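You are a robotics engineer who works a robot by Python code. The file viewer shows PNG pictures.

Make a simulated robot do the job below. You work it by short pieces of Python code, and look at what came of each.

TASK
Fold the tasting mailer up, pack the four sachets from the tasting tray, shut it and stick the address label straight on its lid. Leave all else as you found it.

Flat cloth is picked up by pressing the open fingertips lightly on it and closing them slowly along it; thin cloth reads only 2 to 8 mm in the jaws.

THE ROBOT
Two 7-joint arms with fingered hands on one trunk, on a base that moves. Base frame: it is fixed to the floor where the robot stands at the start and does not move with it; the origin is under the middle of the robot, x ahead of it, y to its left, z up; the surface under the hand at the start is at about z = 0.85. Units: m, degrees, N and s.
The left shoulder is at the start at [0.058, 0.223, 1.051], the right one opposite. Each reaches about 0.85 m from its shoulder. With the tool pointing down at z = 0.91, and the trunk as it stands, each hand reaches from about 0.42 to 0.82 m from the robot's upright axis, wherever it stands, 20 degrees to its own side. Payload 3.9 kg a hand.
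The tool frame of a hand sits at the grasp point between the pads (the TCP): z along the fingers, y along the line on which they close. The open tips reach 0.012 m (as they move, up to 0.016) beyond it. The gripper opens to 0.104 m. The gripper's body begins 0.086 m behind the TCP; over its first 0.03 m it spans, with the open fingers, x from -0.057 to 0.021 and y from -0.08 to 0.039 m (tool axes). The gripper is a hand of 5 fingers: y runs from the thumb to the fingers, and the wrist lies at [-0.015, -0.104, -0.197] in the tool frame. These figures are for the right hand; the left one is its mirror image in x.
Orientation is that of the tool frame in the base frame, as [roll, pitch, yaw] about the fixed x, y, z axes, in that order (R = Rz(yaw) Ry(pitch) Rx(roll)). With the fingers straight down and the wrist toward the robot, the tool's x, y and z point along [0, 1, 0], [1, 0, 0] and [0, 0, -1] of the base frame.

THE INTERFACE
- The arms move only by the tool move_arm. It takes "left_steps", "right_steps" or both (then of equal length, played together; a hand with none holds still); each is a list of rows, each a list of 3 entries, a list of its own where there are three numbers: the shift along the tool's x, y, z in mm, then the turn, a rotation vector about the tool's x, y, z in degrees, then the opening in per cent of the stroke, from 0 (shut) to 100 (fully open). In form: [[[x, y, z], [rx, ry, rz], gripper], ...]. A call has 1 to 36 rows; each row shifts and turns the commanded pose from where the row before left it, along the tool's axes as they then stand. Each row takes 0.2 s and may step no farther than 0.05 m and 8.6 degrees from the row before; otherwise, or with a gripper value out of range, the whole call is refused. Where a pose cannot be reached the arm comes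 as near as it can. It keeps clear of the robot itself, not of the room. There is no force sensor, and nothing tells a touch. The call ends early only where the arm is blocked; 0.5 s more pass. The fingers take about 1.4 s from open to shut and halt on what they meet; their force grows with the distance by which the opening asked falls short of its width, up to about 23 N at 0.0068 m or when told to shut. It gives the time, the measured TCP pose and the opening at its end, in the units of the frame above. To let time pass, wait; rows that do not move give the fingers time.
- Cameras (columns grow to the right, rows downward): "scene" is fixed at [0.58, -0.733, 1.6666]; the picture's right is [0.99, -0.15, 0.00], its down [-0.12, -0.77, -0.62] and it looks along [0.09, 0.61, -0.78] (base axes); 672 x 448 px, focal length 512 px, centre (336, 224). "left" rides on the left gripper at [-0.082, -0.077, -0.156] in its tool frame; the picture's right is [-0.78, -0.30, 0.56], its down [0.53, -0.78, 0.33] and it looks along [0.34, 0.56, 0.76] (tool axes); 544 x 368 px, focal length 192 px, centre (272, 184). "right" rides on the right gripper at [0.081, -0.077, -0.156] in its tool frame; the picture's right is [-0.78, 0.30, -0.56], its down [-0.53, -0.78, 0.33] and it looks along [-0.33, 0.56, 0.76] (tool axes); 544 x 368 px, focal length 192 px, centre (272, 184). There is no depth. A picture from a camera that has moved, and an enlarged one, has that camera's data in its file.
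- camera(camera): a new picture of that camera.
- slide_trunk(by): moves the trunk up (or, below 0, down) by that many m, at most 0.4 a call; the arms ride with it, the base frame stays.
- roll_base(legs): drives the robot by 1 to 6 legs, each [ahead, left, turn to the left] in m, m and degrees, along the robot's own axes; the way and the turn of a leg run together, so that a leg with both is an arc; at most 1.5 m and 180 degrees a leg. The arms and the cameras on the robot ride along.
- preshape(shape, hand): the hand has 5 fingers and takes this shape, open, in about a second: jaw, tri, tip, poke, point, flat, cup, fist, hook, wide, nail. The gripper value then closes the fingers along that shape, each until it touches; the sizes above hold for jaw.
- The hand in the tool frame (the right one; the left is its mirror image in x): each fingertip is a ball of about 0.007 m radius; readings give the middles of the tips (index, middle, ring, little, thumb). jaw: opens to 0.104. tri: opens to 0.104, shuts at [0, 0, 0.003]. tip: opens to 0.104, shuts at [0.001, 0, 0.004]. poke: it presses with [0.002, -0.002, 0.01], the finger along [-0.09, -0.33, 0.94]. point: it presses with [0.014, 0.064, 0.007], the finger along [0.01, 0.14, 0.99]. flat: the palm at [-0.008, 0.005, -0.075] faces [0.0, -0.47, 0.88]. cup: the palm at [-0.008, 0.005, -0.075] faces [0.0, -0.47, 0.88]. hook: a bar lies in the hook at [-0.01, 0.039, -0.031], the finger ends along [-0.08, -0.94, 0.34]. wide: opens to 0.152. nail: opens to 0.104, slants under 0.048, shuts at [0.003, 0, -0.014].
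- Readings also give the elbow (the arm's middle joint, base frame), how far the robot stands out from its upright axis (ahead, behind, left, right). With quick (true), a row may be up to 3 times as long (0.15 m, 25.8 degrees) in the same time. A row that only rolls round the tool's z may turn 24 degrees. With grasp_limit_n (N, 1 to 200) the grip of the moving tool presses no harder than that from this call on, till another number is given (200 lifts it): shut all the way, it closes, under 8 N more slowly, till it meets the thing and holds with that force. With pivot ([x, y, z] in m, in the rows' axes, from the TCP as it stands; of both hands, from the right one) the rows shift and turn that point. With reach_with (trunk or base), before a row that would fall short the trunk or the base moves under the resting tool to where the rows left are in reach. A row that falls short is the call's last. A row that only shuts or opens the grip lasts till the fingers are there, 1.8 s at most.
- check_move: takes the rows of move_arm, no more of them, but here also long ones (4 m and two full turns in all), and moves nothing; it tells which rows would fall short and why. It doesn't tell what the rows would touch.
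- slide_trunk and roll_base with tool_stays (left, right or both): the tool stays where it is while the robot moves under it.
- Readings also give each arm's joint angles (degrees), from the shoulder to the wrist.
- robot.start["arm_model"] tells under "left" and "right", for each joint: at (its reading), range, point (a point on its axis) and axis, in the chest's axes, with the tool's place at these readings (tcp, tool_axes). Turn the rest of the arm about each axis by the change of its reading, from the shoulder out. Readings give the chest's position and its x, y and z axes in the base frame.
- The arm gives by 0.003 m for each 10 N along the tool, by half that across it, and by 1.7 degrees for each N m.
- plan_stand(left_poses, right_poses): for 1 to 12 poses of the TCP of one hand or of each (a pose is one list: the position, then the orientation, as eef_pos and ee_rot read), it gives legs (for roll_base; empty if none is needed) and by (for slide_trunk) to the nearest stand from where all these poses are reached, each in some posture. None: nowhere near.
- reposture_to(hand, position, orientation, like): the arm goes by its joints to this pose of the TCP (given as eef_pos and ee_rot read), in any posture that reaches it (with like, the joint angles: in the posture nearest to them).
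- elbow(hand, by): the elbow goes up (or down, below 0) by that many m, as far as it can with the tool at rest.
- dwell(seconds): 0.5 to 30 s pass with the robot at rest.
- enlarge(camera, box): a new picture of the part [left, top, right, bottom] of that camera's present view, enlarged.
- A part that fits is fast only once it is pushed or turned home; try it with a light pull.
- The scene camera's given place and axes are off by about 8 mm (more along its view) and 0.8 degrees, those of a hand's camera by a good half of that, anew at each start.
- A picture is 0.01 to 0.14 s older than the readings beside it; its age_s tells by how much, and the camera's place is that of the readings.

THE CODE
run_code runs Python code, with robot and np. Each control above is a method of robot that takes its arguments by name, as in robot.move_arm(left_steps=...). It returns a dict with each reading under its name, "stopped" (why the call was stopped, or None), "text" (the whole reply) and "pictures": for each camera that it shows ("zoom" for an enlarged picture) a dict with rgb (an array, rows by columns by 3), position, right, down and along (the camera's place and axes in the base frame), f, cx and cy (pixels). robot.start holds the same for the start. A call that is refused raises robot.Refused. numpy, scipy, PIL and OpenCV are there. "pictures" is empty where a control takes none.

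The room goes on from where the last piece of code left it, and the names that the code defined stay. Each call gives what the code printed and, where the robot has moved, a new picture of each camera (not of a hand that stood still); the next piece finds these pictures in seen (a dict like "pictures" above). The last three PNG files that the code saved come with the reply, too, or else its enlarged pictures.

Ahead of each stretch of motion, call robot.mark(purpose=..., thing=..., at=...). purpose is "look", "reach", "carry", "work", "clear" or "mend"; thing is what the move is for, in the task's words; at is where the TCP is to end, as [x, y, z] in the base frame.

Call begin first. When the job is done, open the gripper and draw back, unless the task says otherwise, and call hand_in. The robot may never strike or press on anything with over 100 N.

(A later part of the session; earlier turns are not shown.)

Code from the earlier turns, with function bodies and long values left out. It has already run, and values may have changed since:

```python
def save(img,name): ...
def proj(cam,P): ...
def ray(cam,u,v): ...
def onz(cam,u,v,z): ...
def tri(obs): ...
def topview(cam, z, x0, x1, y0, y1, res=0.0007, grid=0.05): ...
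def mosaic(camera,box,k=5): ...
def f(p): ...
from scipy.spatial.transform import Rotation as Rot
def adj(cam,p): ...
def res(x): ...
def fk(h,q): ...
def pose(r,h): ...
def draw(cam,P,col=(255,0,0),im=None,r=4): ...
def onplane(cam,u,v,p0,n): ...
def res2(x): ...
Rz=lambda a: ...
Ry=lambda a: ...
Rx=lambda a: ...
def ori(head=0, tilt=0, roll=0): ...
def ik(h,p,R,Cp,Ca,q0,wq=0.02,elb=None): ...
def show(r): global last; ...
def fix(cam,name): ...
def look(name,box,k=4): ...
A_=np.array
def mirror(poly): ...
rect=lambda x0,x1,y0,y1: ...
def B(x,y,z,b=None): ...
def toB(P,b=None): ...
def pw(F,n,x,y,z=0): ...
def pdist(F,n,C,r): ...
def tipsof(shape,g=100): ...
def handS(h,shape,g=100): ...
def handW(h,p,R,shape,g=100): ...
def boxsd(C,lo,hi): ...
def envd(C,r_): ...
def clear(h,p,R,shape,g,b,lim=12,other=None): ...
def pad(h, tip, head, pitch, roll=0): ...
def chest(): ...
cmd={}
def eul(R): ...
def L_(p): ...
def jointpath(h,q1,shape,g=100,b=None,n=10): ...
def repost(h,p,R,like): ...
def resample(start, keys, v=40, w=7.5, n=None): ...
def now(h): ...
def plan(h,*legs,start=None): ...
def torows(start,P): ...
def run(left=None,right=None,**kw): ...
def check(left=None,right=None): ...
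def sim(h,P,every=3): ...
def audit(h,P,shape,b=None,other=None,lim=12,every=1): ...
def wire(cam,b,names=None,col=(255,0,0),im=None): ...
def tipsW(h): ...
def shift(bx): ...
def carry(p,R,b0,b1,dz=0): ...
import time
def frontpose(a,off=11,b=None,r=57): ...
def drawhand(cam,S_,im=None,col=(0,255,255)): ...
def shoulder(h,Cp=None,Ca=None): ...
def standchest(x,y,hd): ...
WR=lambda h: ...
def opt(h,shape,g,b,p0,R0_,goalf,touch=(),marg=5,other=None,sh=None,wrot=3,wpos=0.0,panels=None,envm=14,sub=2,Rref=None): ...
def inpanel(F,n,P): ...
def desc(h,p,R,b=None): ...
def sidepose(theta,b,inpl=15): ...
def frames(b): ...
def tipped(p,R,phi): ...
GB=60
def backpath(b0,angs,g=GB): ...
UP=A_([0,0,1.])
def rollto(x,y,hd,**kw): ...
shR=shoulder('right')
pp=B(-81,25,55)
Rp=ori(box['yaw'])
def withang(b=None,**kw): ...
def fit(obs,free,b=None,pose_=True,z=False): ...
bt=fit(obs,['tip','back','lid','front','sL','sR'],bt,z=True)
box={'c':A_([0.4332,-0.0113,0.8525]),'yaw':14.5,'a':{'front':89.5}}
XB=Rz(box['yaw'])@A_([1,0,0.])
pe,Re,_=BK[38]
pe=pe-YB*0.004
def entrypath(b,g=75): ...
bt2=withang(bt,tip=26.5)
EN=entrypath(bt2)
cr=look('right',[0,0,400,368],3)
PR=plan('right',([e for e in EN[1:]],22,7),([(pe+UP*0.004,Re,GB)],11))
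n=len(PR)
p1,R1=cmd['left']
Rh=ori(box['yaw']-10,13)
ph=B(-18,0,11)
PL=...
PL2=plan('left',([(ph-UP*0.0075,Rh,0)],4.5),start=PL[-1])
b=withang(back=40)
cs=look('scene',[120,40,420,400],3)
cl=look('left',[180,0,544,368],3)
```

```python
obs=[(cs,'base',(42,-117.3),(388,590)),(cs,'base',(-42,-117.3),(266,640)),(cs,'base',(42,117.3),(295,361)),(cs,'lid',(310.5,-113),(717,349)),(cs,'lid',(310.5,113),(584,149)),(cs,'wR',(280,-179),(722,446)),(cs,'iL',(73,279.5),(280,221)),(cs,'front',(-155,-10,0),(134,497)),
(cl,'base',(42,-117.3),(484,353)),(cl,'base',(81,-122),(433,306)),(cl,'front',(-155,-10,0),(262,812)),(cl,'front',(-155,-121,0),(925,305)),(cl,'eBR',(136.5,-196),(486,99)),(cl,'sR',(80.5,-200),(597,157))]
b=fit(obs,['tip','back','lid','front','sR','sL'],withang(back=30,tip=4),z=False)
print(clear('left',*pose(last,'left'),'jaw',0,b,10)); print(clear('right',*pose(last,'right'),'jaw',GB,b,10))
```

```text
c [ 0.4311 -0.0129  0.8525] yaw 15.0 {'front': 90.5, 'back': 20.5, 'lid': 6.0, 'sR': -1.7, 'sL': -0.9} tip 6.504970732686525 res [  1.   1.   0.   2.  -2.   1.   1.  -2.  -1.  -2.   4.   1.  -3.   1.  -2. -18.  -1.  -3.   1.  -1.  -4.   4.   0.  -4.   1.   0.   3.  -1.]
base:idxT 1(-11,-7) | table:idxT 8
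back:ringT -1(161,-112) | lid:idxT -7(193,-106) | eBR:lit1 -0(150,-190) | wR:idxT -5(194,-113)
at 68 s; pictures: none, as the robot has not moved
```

```python
box={'c':A_([0.4311,-0.0129,0.8525]),'yaw':15.0,'a':{'front':89.5}}
YB=Rz(box['yaw'])@A_([0,1,0.]); XB=Rz(box['yaw'])@A_([1,0,0.])
def backpath(b0,sched,R,prev,g=GB):
    out={}
    for thb,rr,tp in sched:
        ld=max(0,22*(rr+10-76)/(rr+10)); b=withang(b0,back=thb,lid=ld,tip=tp); F=frames(b); pn='lid' if rr>76 else 'back'
        def goalf(F,T,p,R):
            q=inpanel(F,pn,T[1]); return [(q[2]+8.8)*2,max(-105-q[1],0)*1.5,(q[0]-81-rr)*0.4]
        R=Rot.from_rotvec(Rz(b['yaw'])@A_([0,-1,0])*np.radians(thb+tp-prev)*0.72).as_matrix()@R
        p=pw(F,pn,81+rr,-105,-9)-R@tipsof('jaw',g)[1]/1000; prev=thb+tp
        p,R,c=opt('right','jaw',g,b,p,R,goalf,touch=[(k,t) for k in('back','lid','wR') for t in('idxT','midT','ringT')],marg=4,sh=shR,panels=['base','back','lid','eBR','wR','sR','iR','front','eFR'],envm=26,wrot=10)
        out[thb]=(p,R,g)
        print(thb,'cost %.1f'%c,inpanel(F,pn,p+tipsof('jaw',g)[:4]@R.T/1000).round().tolist(),desc('right',p,R,b),'\n     ',clear('right',p,R,'jaw',g,b,5))
    return out
BK=backpath(box,[(30,108,5),(42,110,4),(55,112,2),(68,110,1),(80,102,0),(92,90,0),(104,74,0),(116,66,0),(125,64,0),(132,64,0)],cmd['right'][1],30)
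print(toB(cmd['right'][0]).round(),[toB(v[0]).round() for v in BK.values()])
```

```text
30 cost 0.6 [[206.0, -104.0, -8.0], [189.0, -105.0, -9.0], [172.0, -110.0, -10.0], [158.0, -128.0, -12.0]] axis head 77 pitch 23 z [-0.21  0.97  0.07] x [0.74 0.11 0.66] wrist [ 0.633 -0.298  1.01 ] 
      lid:idxT -1(206,-104) | wR:palm 1(213,-194)
42 cost 0.7 [[208.0, -104.0, -8.0], [191.0, -105.0, -9.0], [174.0, -110.0, -10.0], [160.0, -128.0, -13.0]] axis head 75 pitch 19 z [-0.25  0.97  0.06] x [0.6  0.11 0.79] wrist [ 0.616 -0.307  1.009] 
      lid:idxT -1(208,-104) | wR:ringT 1(174,-110)
55 cost 0.5 [[210.0, -104.0, -9.0], [193.0, -105.0, -9.0], [176.0, -110.0, -10.0], [162.0, -128.0, -13.0]] axis head 73 pitch 15 z [-0.29  0.96  0.03] x [0.45 0.11 0.89] wrist [ 0.597 -0.315  1.004] 
      lid:idxT -0(210,-104) | wR:ringT 1(176,-110)
68 cost 0.4 [[208.0, -104.0, -9.0], [191.0, -105.0, -9.0], [174.0, -110.0, -10.0], [160.0, -128.0, -13.0]] axis head 73 pitch 11 z [-0.32  0.95 -0.02] x [0.28 0.11 0.95] wrist [ 0.575 -0.323  0.998] 
      lid:midT 0(191,-105) | wR:ringT 1(174,-110)
80 cost 0.6 [[200.0, -101.0, -10.0], [183.0, -103.0, -9.0], [167.0, -109.0, -9.0], [154.0, -127.0, -11.0]] axis head 71 pitch 12 z [-0.31  0.94 -0.11] x [0.16 0.16 0.97] wrist [ 0.55  -0.326  0.998] 
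      back:litT 4(155,-127) | lid:ringT -0(167,-109) | eBR:litT 4(155,-127) | wR:ringT 0(167,-109)
92 cost 1.0 [[188.0, -96.0, -10.0], [171.0, -100.0, -9.0], [156.0, -107.0, -9.0], [144.0, -126.0, -12.0]] axis head 71 pitch 14 z [-0.33  0.91 -0.24] x [-0.    0.25  0.97] wrist [ 0.533 -0.326  0.998] 
      back:ringT -0(156,-107) | lid:ringT -0(156,-107) | eBR:litT 4(145,-126) | wR:ringT 1(156,-107)
104 cost 1.1 [[172.0, -91.0, -10.0], [155.0, -96.0, -9.0], [140.0, -105.0, -9.0], [131.0, -125.0, -13.0]] axis head 70 pitch 17 z [-0.3   0.88 -0.38] x [-0.13  0.35  0.93] wrist [ 0.513 -0.322  0.996] 
      back:midT 0(155,-96) | lid:midT 0(155,-96) | eBR:litT 4(131,-125) | wR:palm 4(202,-185)
116 cost 1.2 [[163.0, -96.0, -10.0], [147.0, -102.0, -9.0], [133.0, -112.0, -9.0], [125.0, -132.0, -14.0]] axis head 70 pitch 20 z [-0.29  0.81 -0.5 ] x [-0.28  0.43  0.86] wrist [ 0.506 -0.327  0.997] 
      back:midT 0(147,-102) | lid:idxT 1(163,-96) | eBR:ringT 4(133,-112) | wR:th1 4(212,-195)
125 cost 1.6 [[161.0, -97.0, -9.0], [145.0, -104.0, -9.0], [131.0, -114.0, -11.0], [123.0, -134.0, -19.0]] axis head 72 pitch 21 z [-0.27  0.74 -0.62] x [-0.48  0.46  0.75] wrist [ 0.506 -0.329  0.998] 
      back:midT 0(145,-104) | lid:idxT 0(161,-97) | eBR:ringT 4(131,-114) | wR:th1 4(208,-192)
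132 cost 0.7 [[161.0, -97.0, -9.0], [145.0, -104.0, -9.0], [131.0, -114.0, -11.0], [123.0, -133.0, -20.0]] axis head 73 pitch 22 z [-0.26  0.7  -0.67] x [-0.56  0.45  0.69] wrist [ 0.504 -0.329  0.998] 
      back:midT 0(145,-104) | lid:idxT 0(161,-97) | eBR:ringT 4(131,-114) | wR:th1 3(207,-190)
[ 154. -115.   92.] [array([ 157., -114.,  104.]), array([ 140., -115.,  117.]), array([ 120., -117.,  123.]), array([  95., -118.,  125.]), array([  73., -115.,  118.]), array([  52., -112.,  104.]), array([  36., -108.,   84.]), array([  24., -115.,   69.]), array([  16., -120.,   58.]), array([  11., -122.,   52.])]
at 68 s; pictures: none, as the robot has not moved
```

```python
PR=plan('right',([BK[a] for a in(30,42,55,68,80,92)],16,6))
PL=plan('left',([(cmd['left'][0]-UP*0.003,cmd['left'][1])],0.5)); sim('right',PR,3)
robot.mark(purpose='work',thing='tasting mailer back wall',at=L_(PR[-1][0]))
r=run(PL,PR)
b=withang(back=92,lid=5)
cs=look('scene',[120,0,380,380],3); save(wire(cs,b),'a.png')
cl=look('left',[150,0,544,368],3); save(wire(cl,b),'b.png')
```

```text
0 [ 52.  46. -51.  56. 132. -58.  48.] 0.0 elb [ 0.37 -0.45  1.06] wr [ 0.63 -0.3   1.01]
3 [ 44.  49. -44.  67. 135. -52.  32.] 0.0 elb [ 0.35 -0.48  1.05] wr [ 0.6  -0.31  1.01]
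6 [ 33.  52. -36.  77. 137. -47.  16.] 0.0 elb [ 0.33 -0.51  1.03] wr [ 0.57 -0.32  1.  ]
9 [ 27.  55. -33.  87. 133. -42.   5.] 0.0 elb [ 0.31 -0.53  1.03] wr [ 0.53 -0.33  1.  ]
t 70.1 stopped None
left [0.4176, -0.0159, 0.8631] [166.0, 0.2, 94.4] w 0.0 jaw q [43.3, 10.1, -67.1, 100.2, 6.3, -70.4, 49.4] elb [0.0429, 0.1814, 0.962]
right [0.5084, -0.1076, 0.9601] [-161.6, -75.4, 105.4] w 0.0621 jaw q [26.7, 56.0, -33.6, 88.2, 133.1, -40.3, 5.2] elb [0.3104, -0.5305, 1.0307]
left err mm [ 1.8 -0.1 10.1] deg [-0.1 -1.  -0.1] tips [[-8.4, 2.5, 4.2], [10.8, 3.9, 3.0], [27.2, 3.6, -0.2], [42.5, 4.7, -11.7], [0.2, 3.0, 0.0]]
right err mm [-1.4 -0.   3.4] deg [ 0.1 -0.1 -0.2] tips [[6.6, 38.7, 3.8], [-10.9, 38.9, 4.7], [-26.9, 38.9, -0.5], [-43.6, 40.8, -12.4], [0.4, -39.0, 2.7]]
at 70 s; pictures: scene, right, left, a.png, b.png
```

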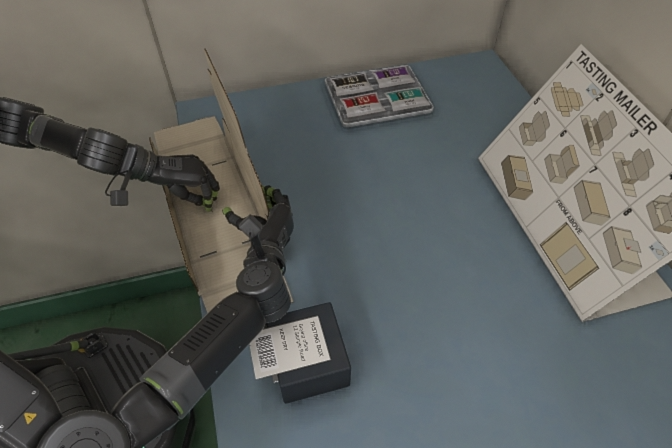

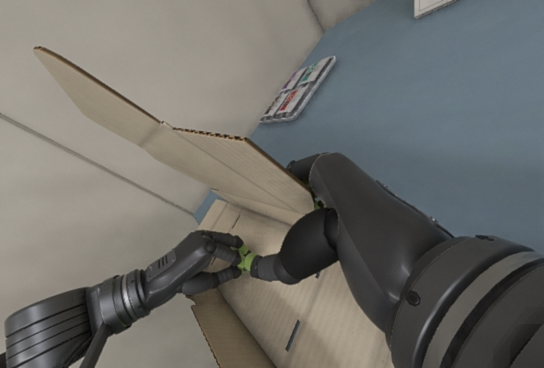

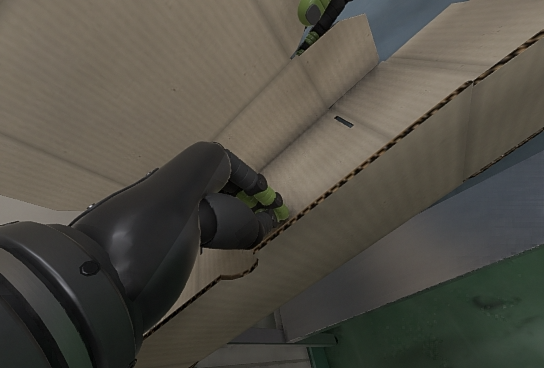

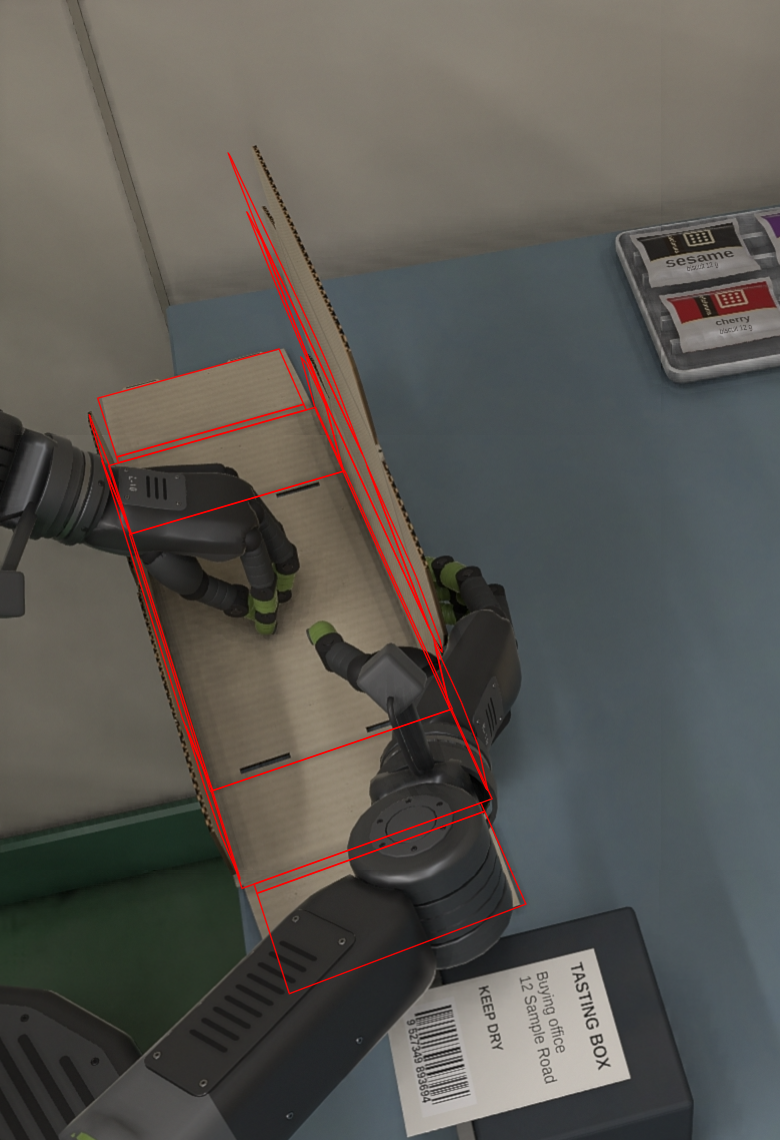

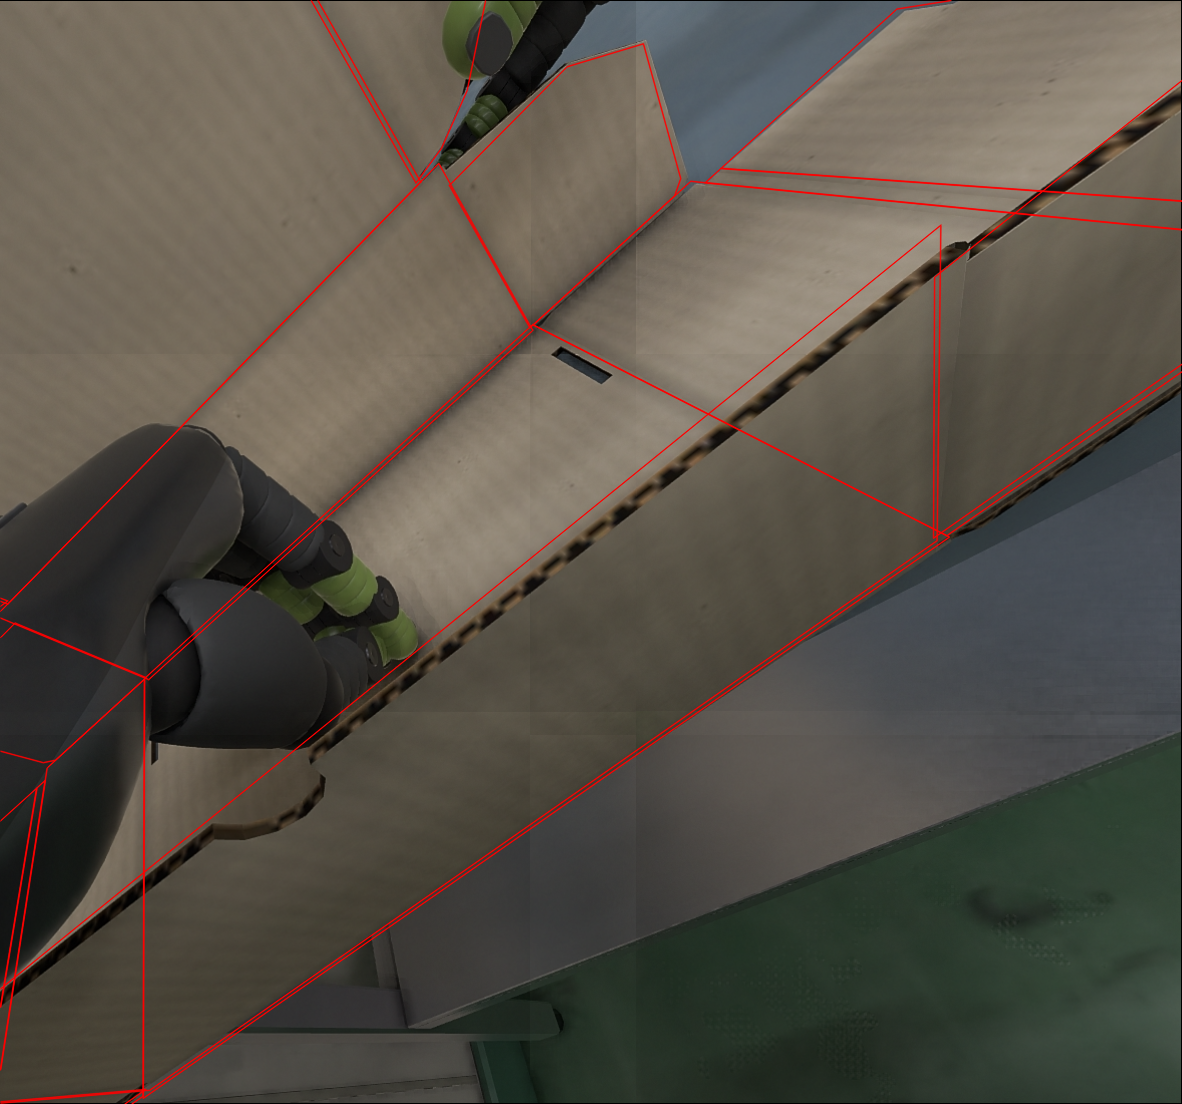

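```python
PR=plan('right',([BK[a] for a in(104,116,125,132)],11,4))
r=run(None,PR)
b=withang(back=130,lid=-3)
cs=look('scene',[90,60,340,380],4); save(wire(cs,b),'a.png')
cr=look('right',[0,0,420,368],3); save(wire(cr,b),'b.png')
```

```text
t 72.7 stopped None
left [0.4175, -0.016, 0.8631] [165.9, 0.2, 94.4] w 0.0 jaw q [43.2, 10.1, -67.2, 100.2, 6.1, -70.3, 49.5] elb [0.0423, 0.1846, 0.9638]
right [0.4728, -0.1258, 0.9087] [157.7, -43.9, 155.8] w 0.063 jaw q [21.5, 58.6, -31.9, 95.1, 121.9, -40.0, -22.8] elb [0.2957, -0.5483, 1.0375]
right err mm [-0.1  2.5  4.1] deg [ 0.2 -0.2 -0.2] tips [[5.9, 40.7, 3.1], [-10.9, 38.9, 4.7], [-26.9, 38.9, -0.5], [-43.6, 40.8, -12.4], [0.4, -39.0, 2.7]]
at 73 s; pictures: scene, right, a.png, b.png
```

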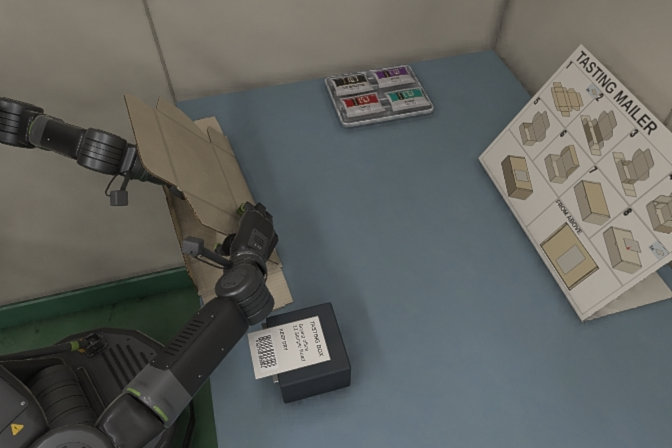

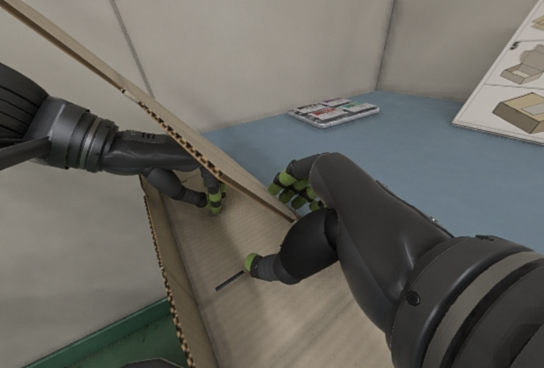

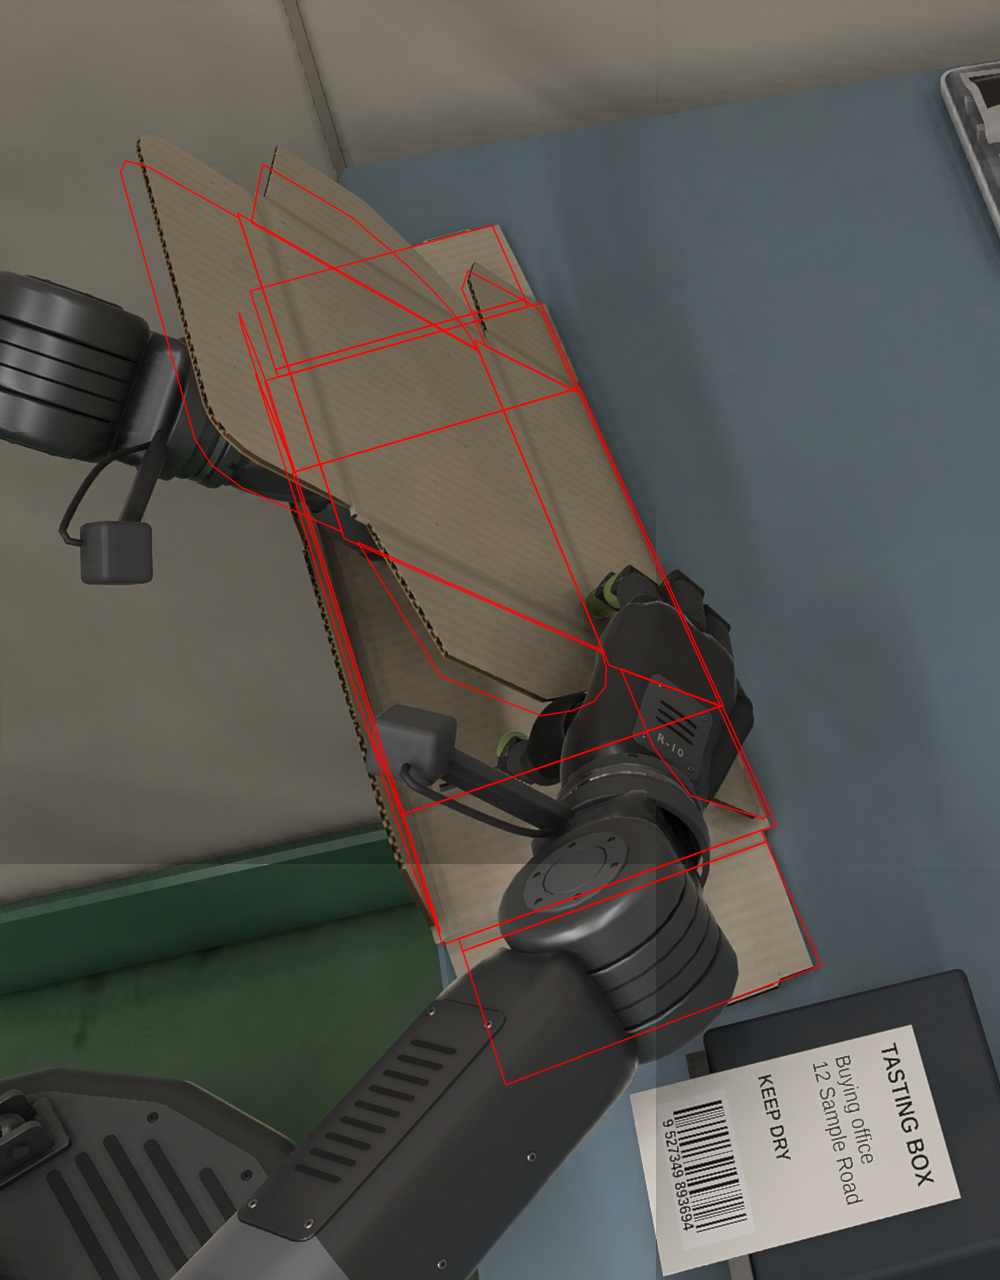

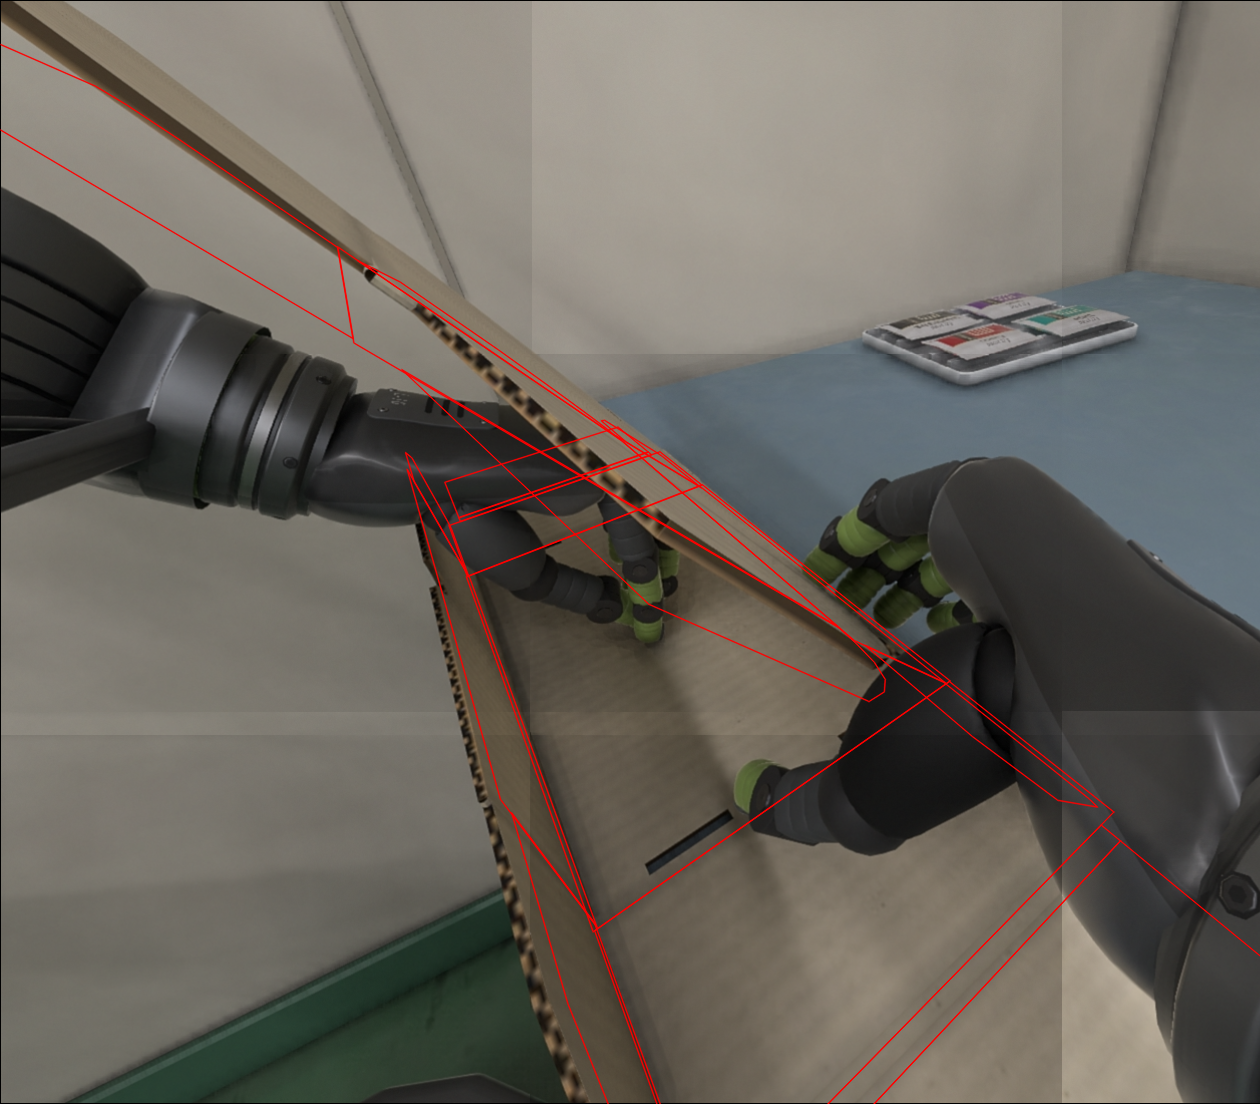

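```python
obs=[(cs,'lid',(310.5,-113,0),(354,511)),(cs,'wR',(280,-179,0),(444,654)),(cs,'wL',(280,179,0),(277,147)),(cs,'eBL',(136.5,196,0),(474,263)),(cs,'iL',(73,279.5),(499,226)),(cs,'iR',(73,-279.5),(813,967)),(cs,'sR',(80.5,-200),(769,827)),
(cr,'lid',(310.5,-113,0),(370,273)),(cr,'wR',(280,-179,0),(660,520)),(cr,'base',(-42,-117.3),(689,842)),(cr,'front',(-155,-10,0),(433,588)),(cr,'front',(-155,-121,0),(484,801))]
b=fit(obs,['back','lid','front'],withang(back=125))
print(clear('left',*pose(last,'left'),'jaw',0,b,15)); print(clear('right',*pose(last,'right'),'jaw',GB,b,10))
```

```text
c [ 0.4279 -0.0108  0.8525] yaw 14.2 {'front': 90.6, 'back': 125.1, 'lid': -0.5} tip None res [ 1.  2.  3.  0.  1. -4.  1. -2. -5. -3. -7.  0. -5. -1.  6.  3.  3.  5. -8.  1.  0. -2. -2. -1.]
base:idxT 0(-11,-10) | front:th1 5(-163,1) | back:ring1 12(165,22) | lid:mid1 -1(208,7) | table:idxT 3
back:midT -2(146,-104) | lid:idxT -3(162,-97) | eBR:ringT 4(133,-114) | wR:th1 5(210,-196)
at 73 s; pictures: none, as the robot has not moved
```

```python
box['c']=A_([0.4295,-0.012,0.8525]); box['yaw']=14.5
YB=Rz(box['yaw'])@A_([0,1,0.]); XB=Rz(box['yaw'])@A_([1,0,0.])
def about(p,R,c,ax,deg,frac=1.0,pt=None):
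    D=Rot.from_rotvec(A_(ax)*np.radians(deg)).as_matrix(); D2=Rot.from_rotvec(A_(ax)*np.radians(deg*frac)).as_matrix()
    pt=p if pt is None else pt; q=c+D@(pt-c); return q+D2@(p-pt),D2@R
pl,Rl=cmd['left']; tipL=pl+Rl@A_([0.002,0.003,0.004])
eL=about(pl,Rl,tipL,-YB,7)
pr,Rr=cmd['right']; eR=about(pr,Rr,B(81,0,-1.3),-YB,8,0.6,pr+Rr@tipsof('jaw',GB)[1]/1000)
b=withang(back=132.5); print(clear('left',eL[0]+UP*0.01,eL[1],'jaw',0,b,12)); print(clear('right',eR[0]+UP*0.004,eR[1],'jaw',GB,b,12))
PL=plan('left',([eL],10,3)); PR=[now('right')]+plan('right',([eR],3.5,3))
r=run(PL,PR)
cs=look('scene',[90,60,340,380],4); save(wire(cs,withang(back=131,lid=-2)),'a.png')
```

```text
base:idxT -0(-14,-7) | front:th1 -6(-162,3) | back:ring1 10(168,23) | lid:mid1 -9(216,9) | table:idxT 3
back:midT -4(147,-105) | lid:idxT -5(163,-98) | eBR:ringT 1(133,-115) | wR:idxT 5(165,-102)
t 74.2 stopped None
left [0.4155, -0.0163, 0.8611] [158.8, -0.8, 94.4] w 0.0 jaw q [39.7, 11.8, -68.7, 102.6, -3.9, -66.0, 52.9] elb [0.0276, 0.1827, 0.953]
right [0.4672, -0.1292, 0.9016] [153.8, -39.9, 158.2] w 0.0623 jaw q [17.1, 58.6, -29.3, 97.3, 122.0, -36.9, -28.3] elb [0.2866, -0.5573, 1.0335]
left err mm [ 0.1 -0.4  8.6] deg [-0.3 -1.3 -0.2] tips [[-8.0, 2.3, 3.7], [10.8, 3.9, 3.0], [27.2, 3.6, -0.2], [42.5, 4.7, -11.7], [1.4, 3.7, -0.5]]
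right err mm [1.  0.8 5.1] deg [ 0.1 -0.3 -0.4] tips [[5.9, 38.7, 3.5], [-10.9, 38.1, 4.1], [-26.9, 38.9, -0.5], [-43.6, 40.8, -12.4], [0.4, -39.0, 2.7]]
at 74 s; pictures: scene, right, left, a.png
```

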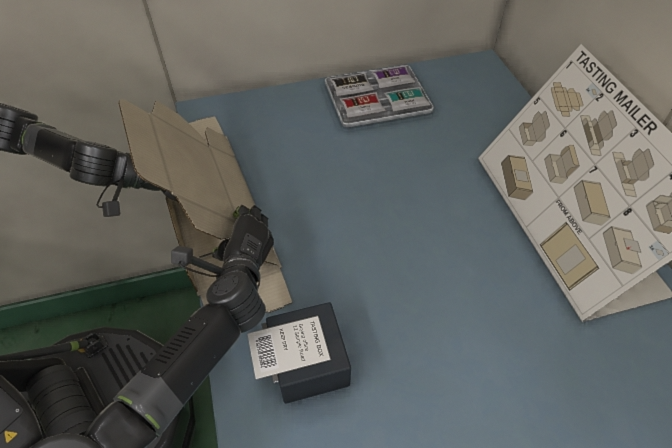

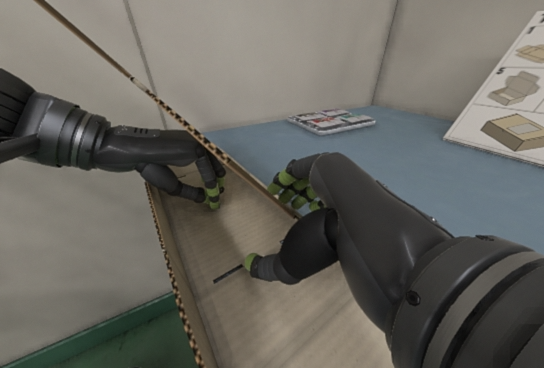

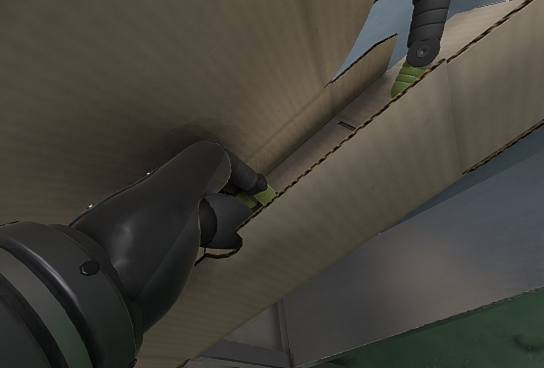

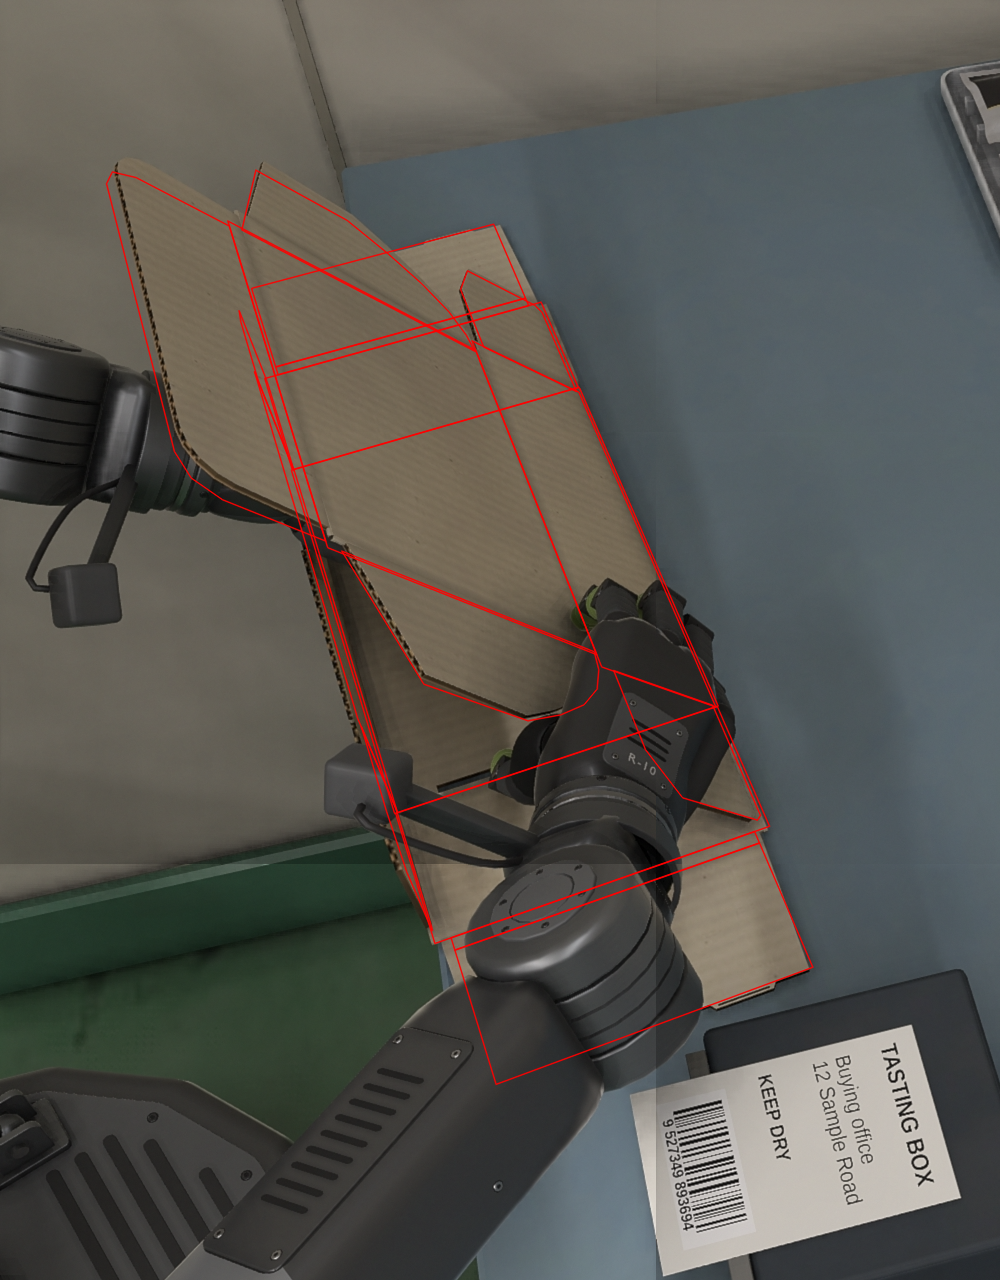

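```python
def shiftb(P,d): return (P[0]+d,P[1],P[2])
e104=BK[104]; pt=e104[0]+e104[1]@tipsof('jaw',GB)[1]/1000
e84=(*about(e104[0],e104[1],B(81,0,-1.3),YB,22,0.6,pt),GB)
e84=shiftb(e84,-UP*0.008+A_([-0.002,0,0]))
print(clear('right',*e84[:2],'jaw',GB,withang(back=86),15))
PR=plan('right',([BK[125],BK[116],BK[104],e84],14,6))
pl,Rl=cmd['left']; tipL=pl+Rl@A_([0.002,0.003,0.004])
PL=[now('left')]*3+plan('left',([about(pl+UP*0.003,Rl,tipL+UP*0.003,YB,10)],10,3))
robot.mark(purpose='clear',thing='tasting mailer back wall',at=L_(PR[-1][0]))
r=run(PL,PR); time.sleep(1)
b=withang(back=87)
cs=look('scene',[120,0,380,380],3); save(wire(cs,b),'a.png')
cr=look('right',[0,0,420,368],3); save(wire(cr,b),'b.png')
```

```text
back:midT 6(146,-96) | lid:idxT 5(162,-91) | eBR:palm 6(155,-200) | wR:palm 8(194,-185)
t 76.5 stopped None
left [0.4167, -0.0151, 0.8644] [169.3, 0.7, 94.2] w 0.0 jaw q [45.0, 9.4, -66.8, 99.1, 10.5, -72.4, 48.3] elb [0.0501, 0.1853, 0.9698]
right [0.5214, -0.0976, 0.9357] [-144.6, -68.6, 90.9] w 0.0615 jaw q [35.1, 54.0, -40.7, 82.0, 125.5, -45.3, 14.4] elb [0.3279, -0.5088, 1.0401]
left err mm [0.8 0.7 8.2] deg [-0.1 -0.7 -0.3] tips [[-8.0, 2.4, 4.3], [10.8, 3.9, 3.0], [27.2, 3.6, -0.2], [42.5, 4.7, -11.7], [1.4, 3.7, -0.5]]
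right err mm [-1.4  1.9  2. ] deg [-0.1 -0.   0. ] tips [[6.1, 38.3, 4.0], [-10.9, 38.1, 4.1], [-26.9, 38.9, -0.5], [-43.6, 40.8, -12.4], [0.4, -39.0, 2.7]]
at 77 s; pictures: scene, right, left, a.png, b.png
```

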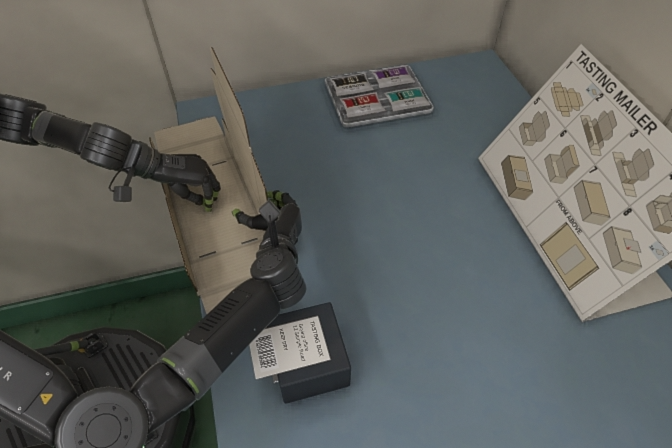

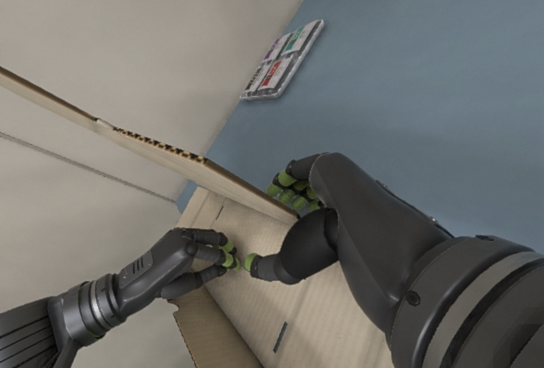

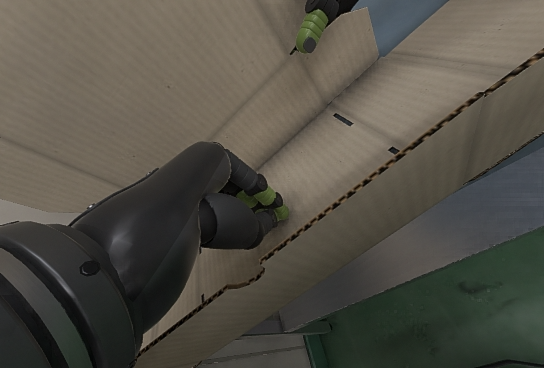

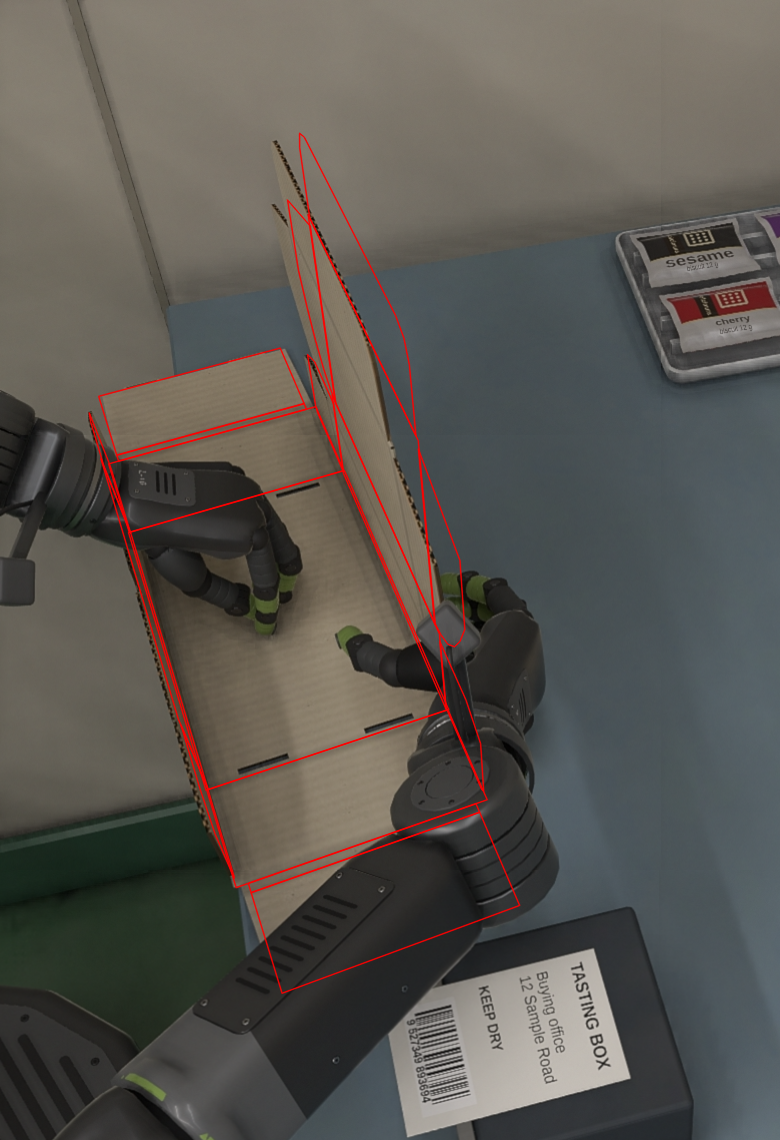

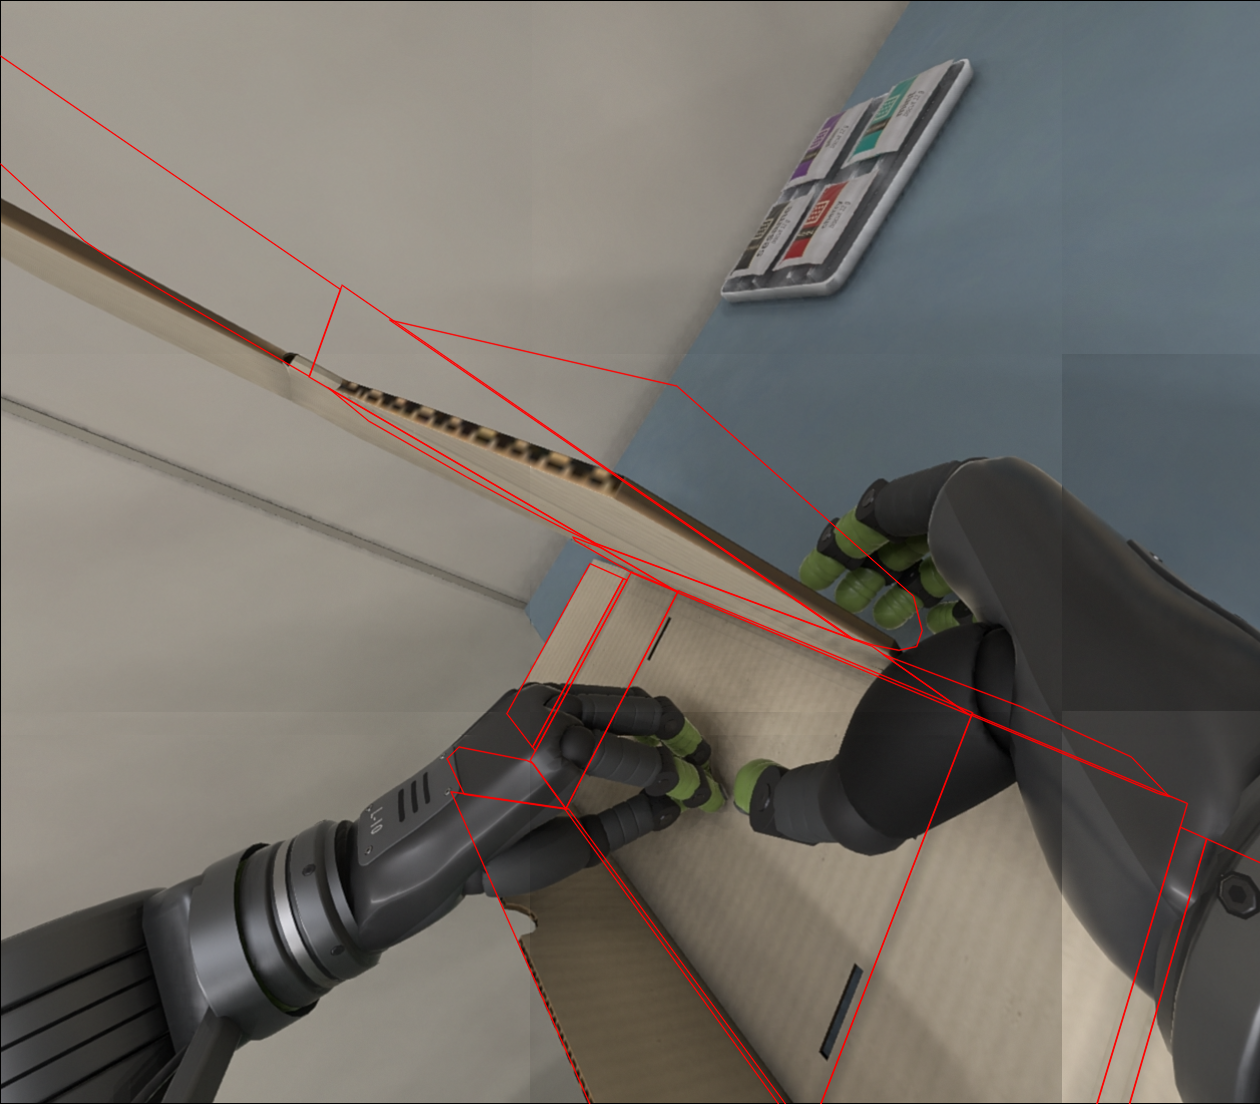

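```python
cl=look('left',[150,0,544,368],3); save(cl['rgb'],'a.png')
cs=look('scene',[140,30,300,300],5); save(cs['rgb'],'b.png')
```

```text
at 77 s; pictures: a.png, b.png
```

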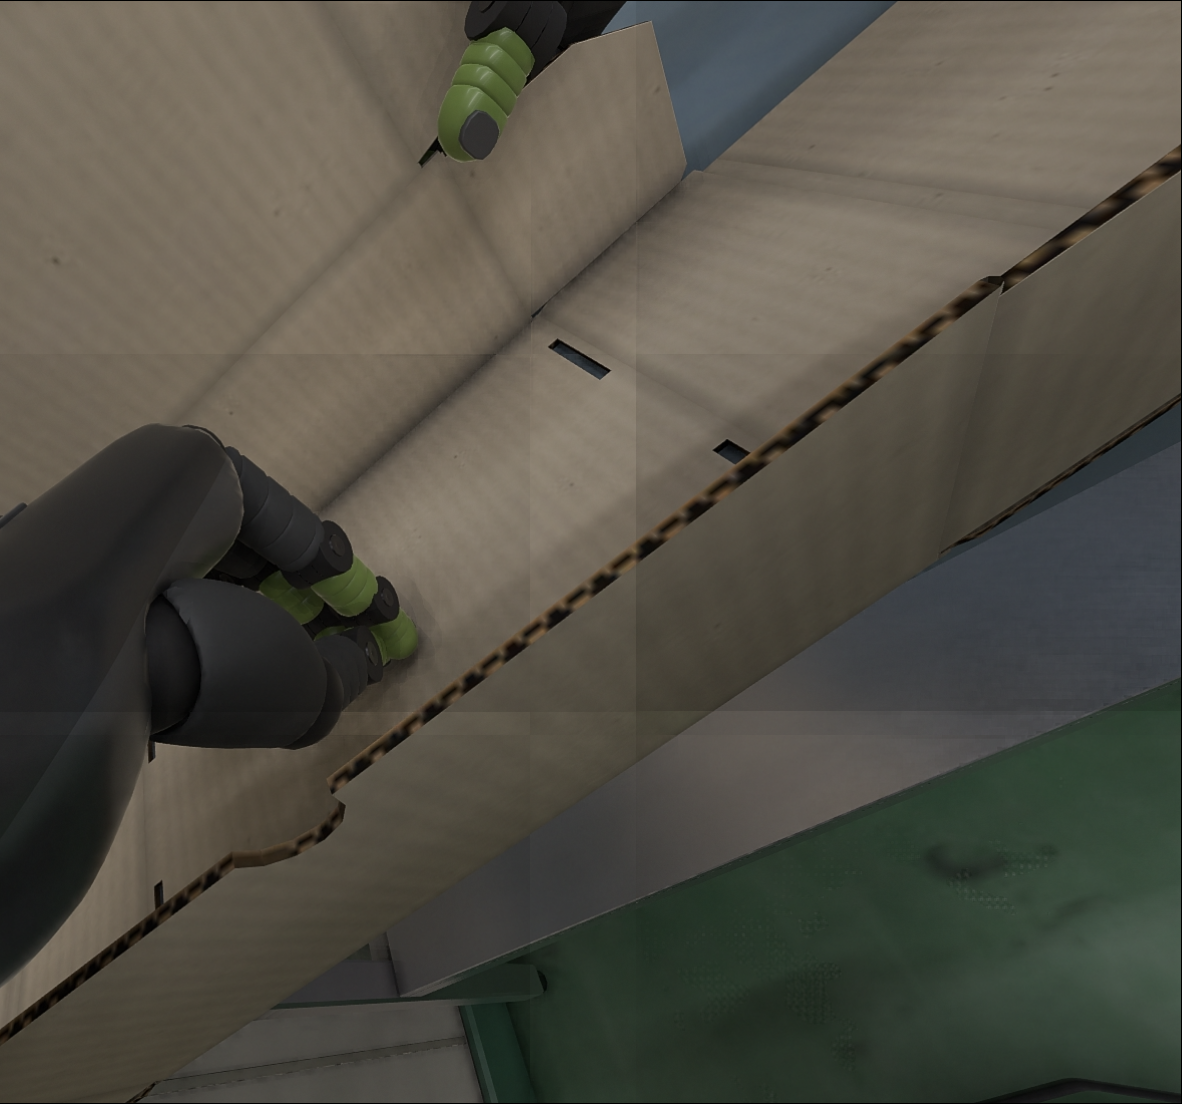

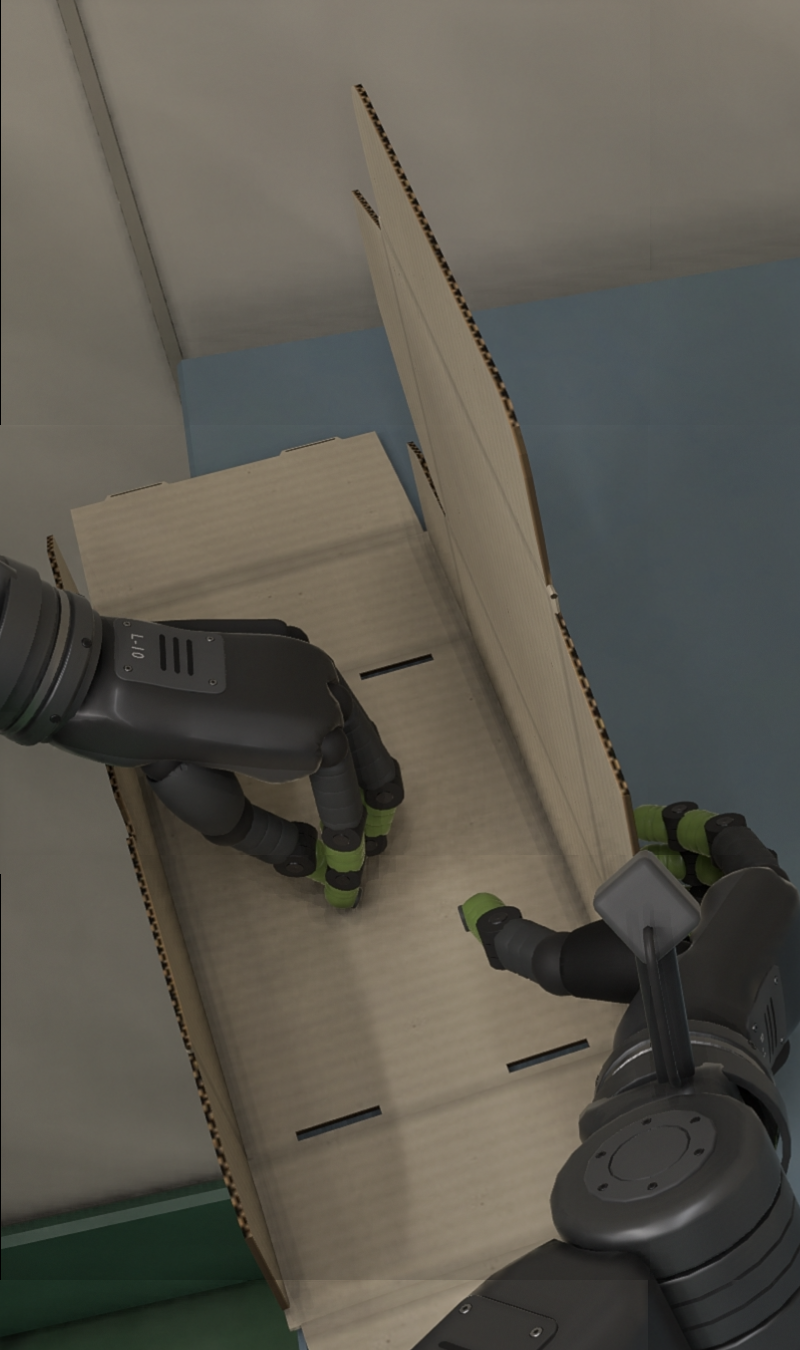

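```python
obs=[(cs,'base',(-42,-117.3),(339,1123)),(cs,'base',(42,-117.3),(548,1055)),(cs,'base',(42,117.3),(396,667)),(cs,'iL',(73,279.5),(375,433)),(cs,'iL',(-73,279.5),(71,510)),(cs,'lid',(310.5,-113,0),(553,594)),(cs,'wR',(280,-179,0),(626,793)),(cs,'wL',(280,179,0),(356,191)),(cs,'eBL',(138,196,0),(411,443)),(cs,'front',(-155,-10,0),(131,835)),(cs,'eFR',(-138,-196,0),(247,1236)),
(cl,'base',(42,-117.3),(579,359)),(cl,'eBR',(138,-196),(652,21)),(cl,'back',(157,-113),(421,163)),(cl,'front',(-155,-10,0),(333,787)),(cl,'front',(-155,-121,0),(995,280)),
(cr,'lid',(310.5,-113,0),(290,359)),(cr,'wR',(280,-179,0),(620,485)),(cr,'base',(-42,-117.3),(841,1011))]
box=fit(obs,['back','lid','front'],withang(back=91,lid=0))
```

```text
c [ 0.4306 -0.0128  0.8525] yaw 14.2 {'front': 88.7, 'back': 92.1, 'lid': -1.5} tip None res [  2.   2.   3.   1.   1.  -0.  -2.  -2.  -1.  -0.   2.   5.   3.   6.  -3.   1.  -1.  -2.  -0.   4.   4.   5.  -3.  -3.  -1.  -5.  -1.   4. -13.
   7.  -2.  -1.  -3.  -1.   6.   2.   2.   7.]
at 77 s; pictures: none, as the robot has not moved
```

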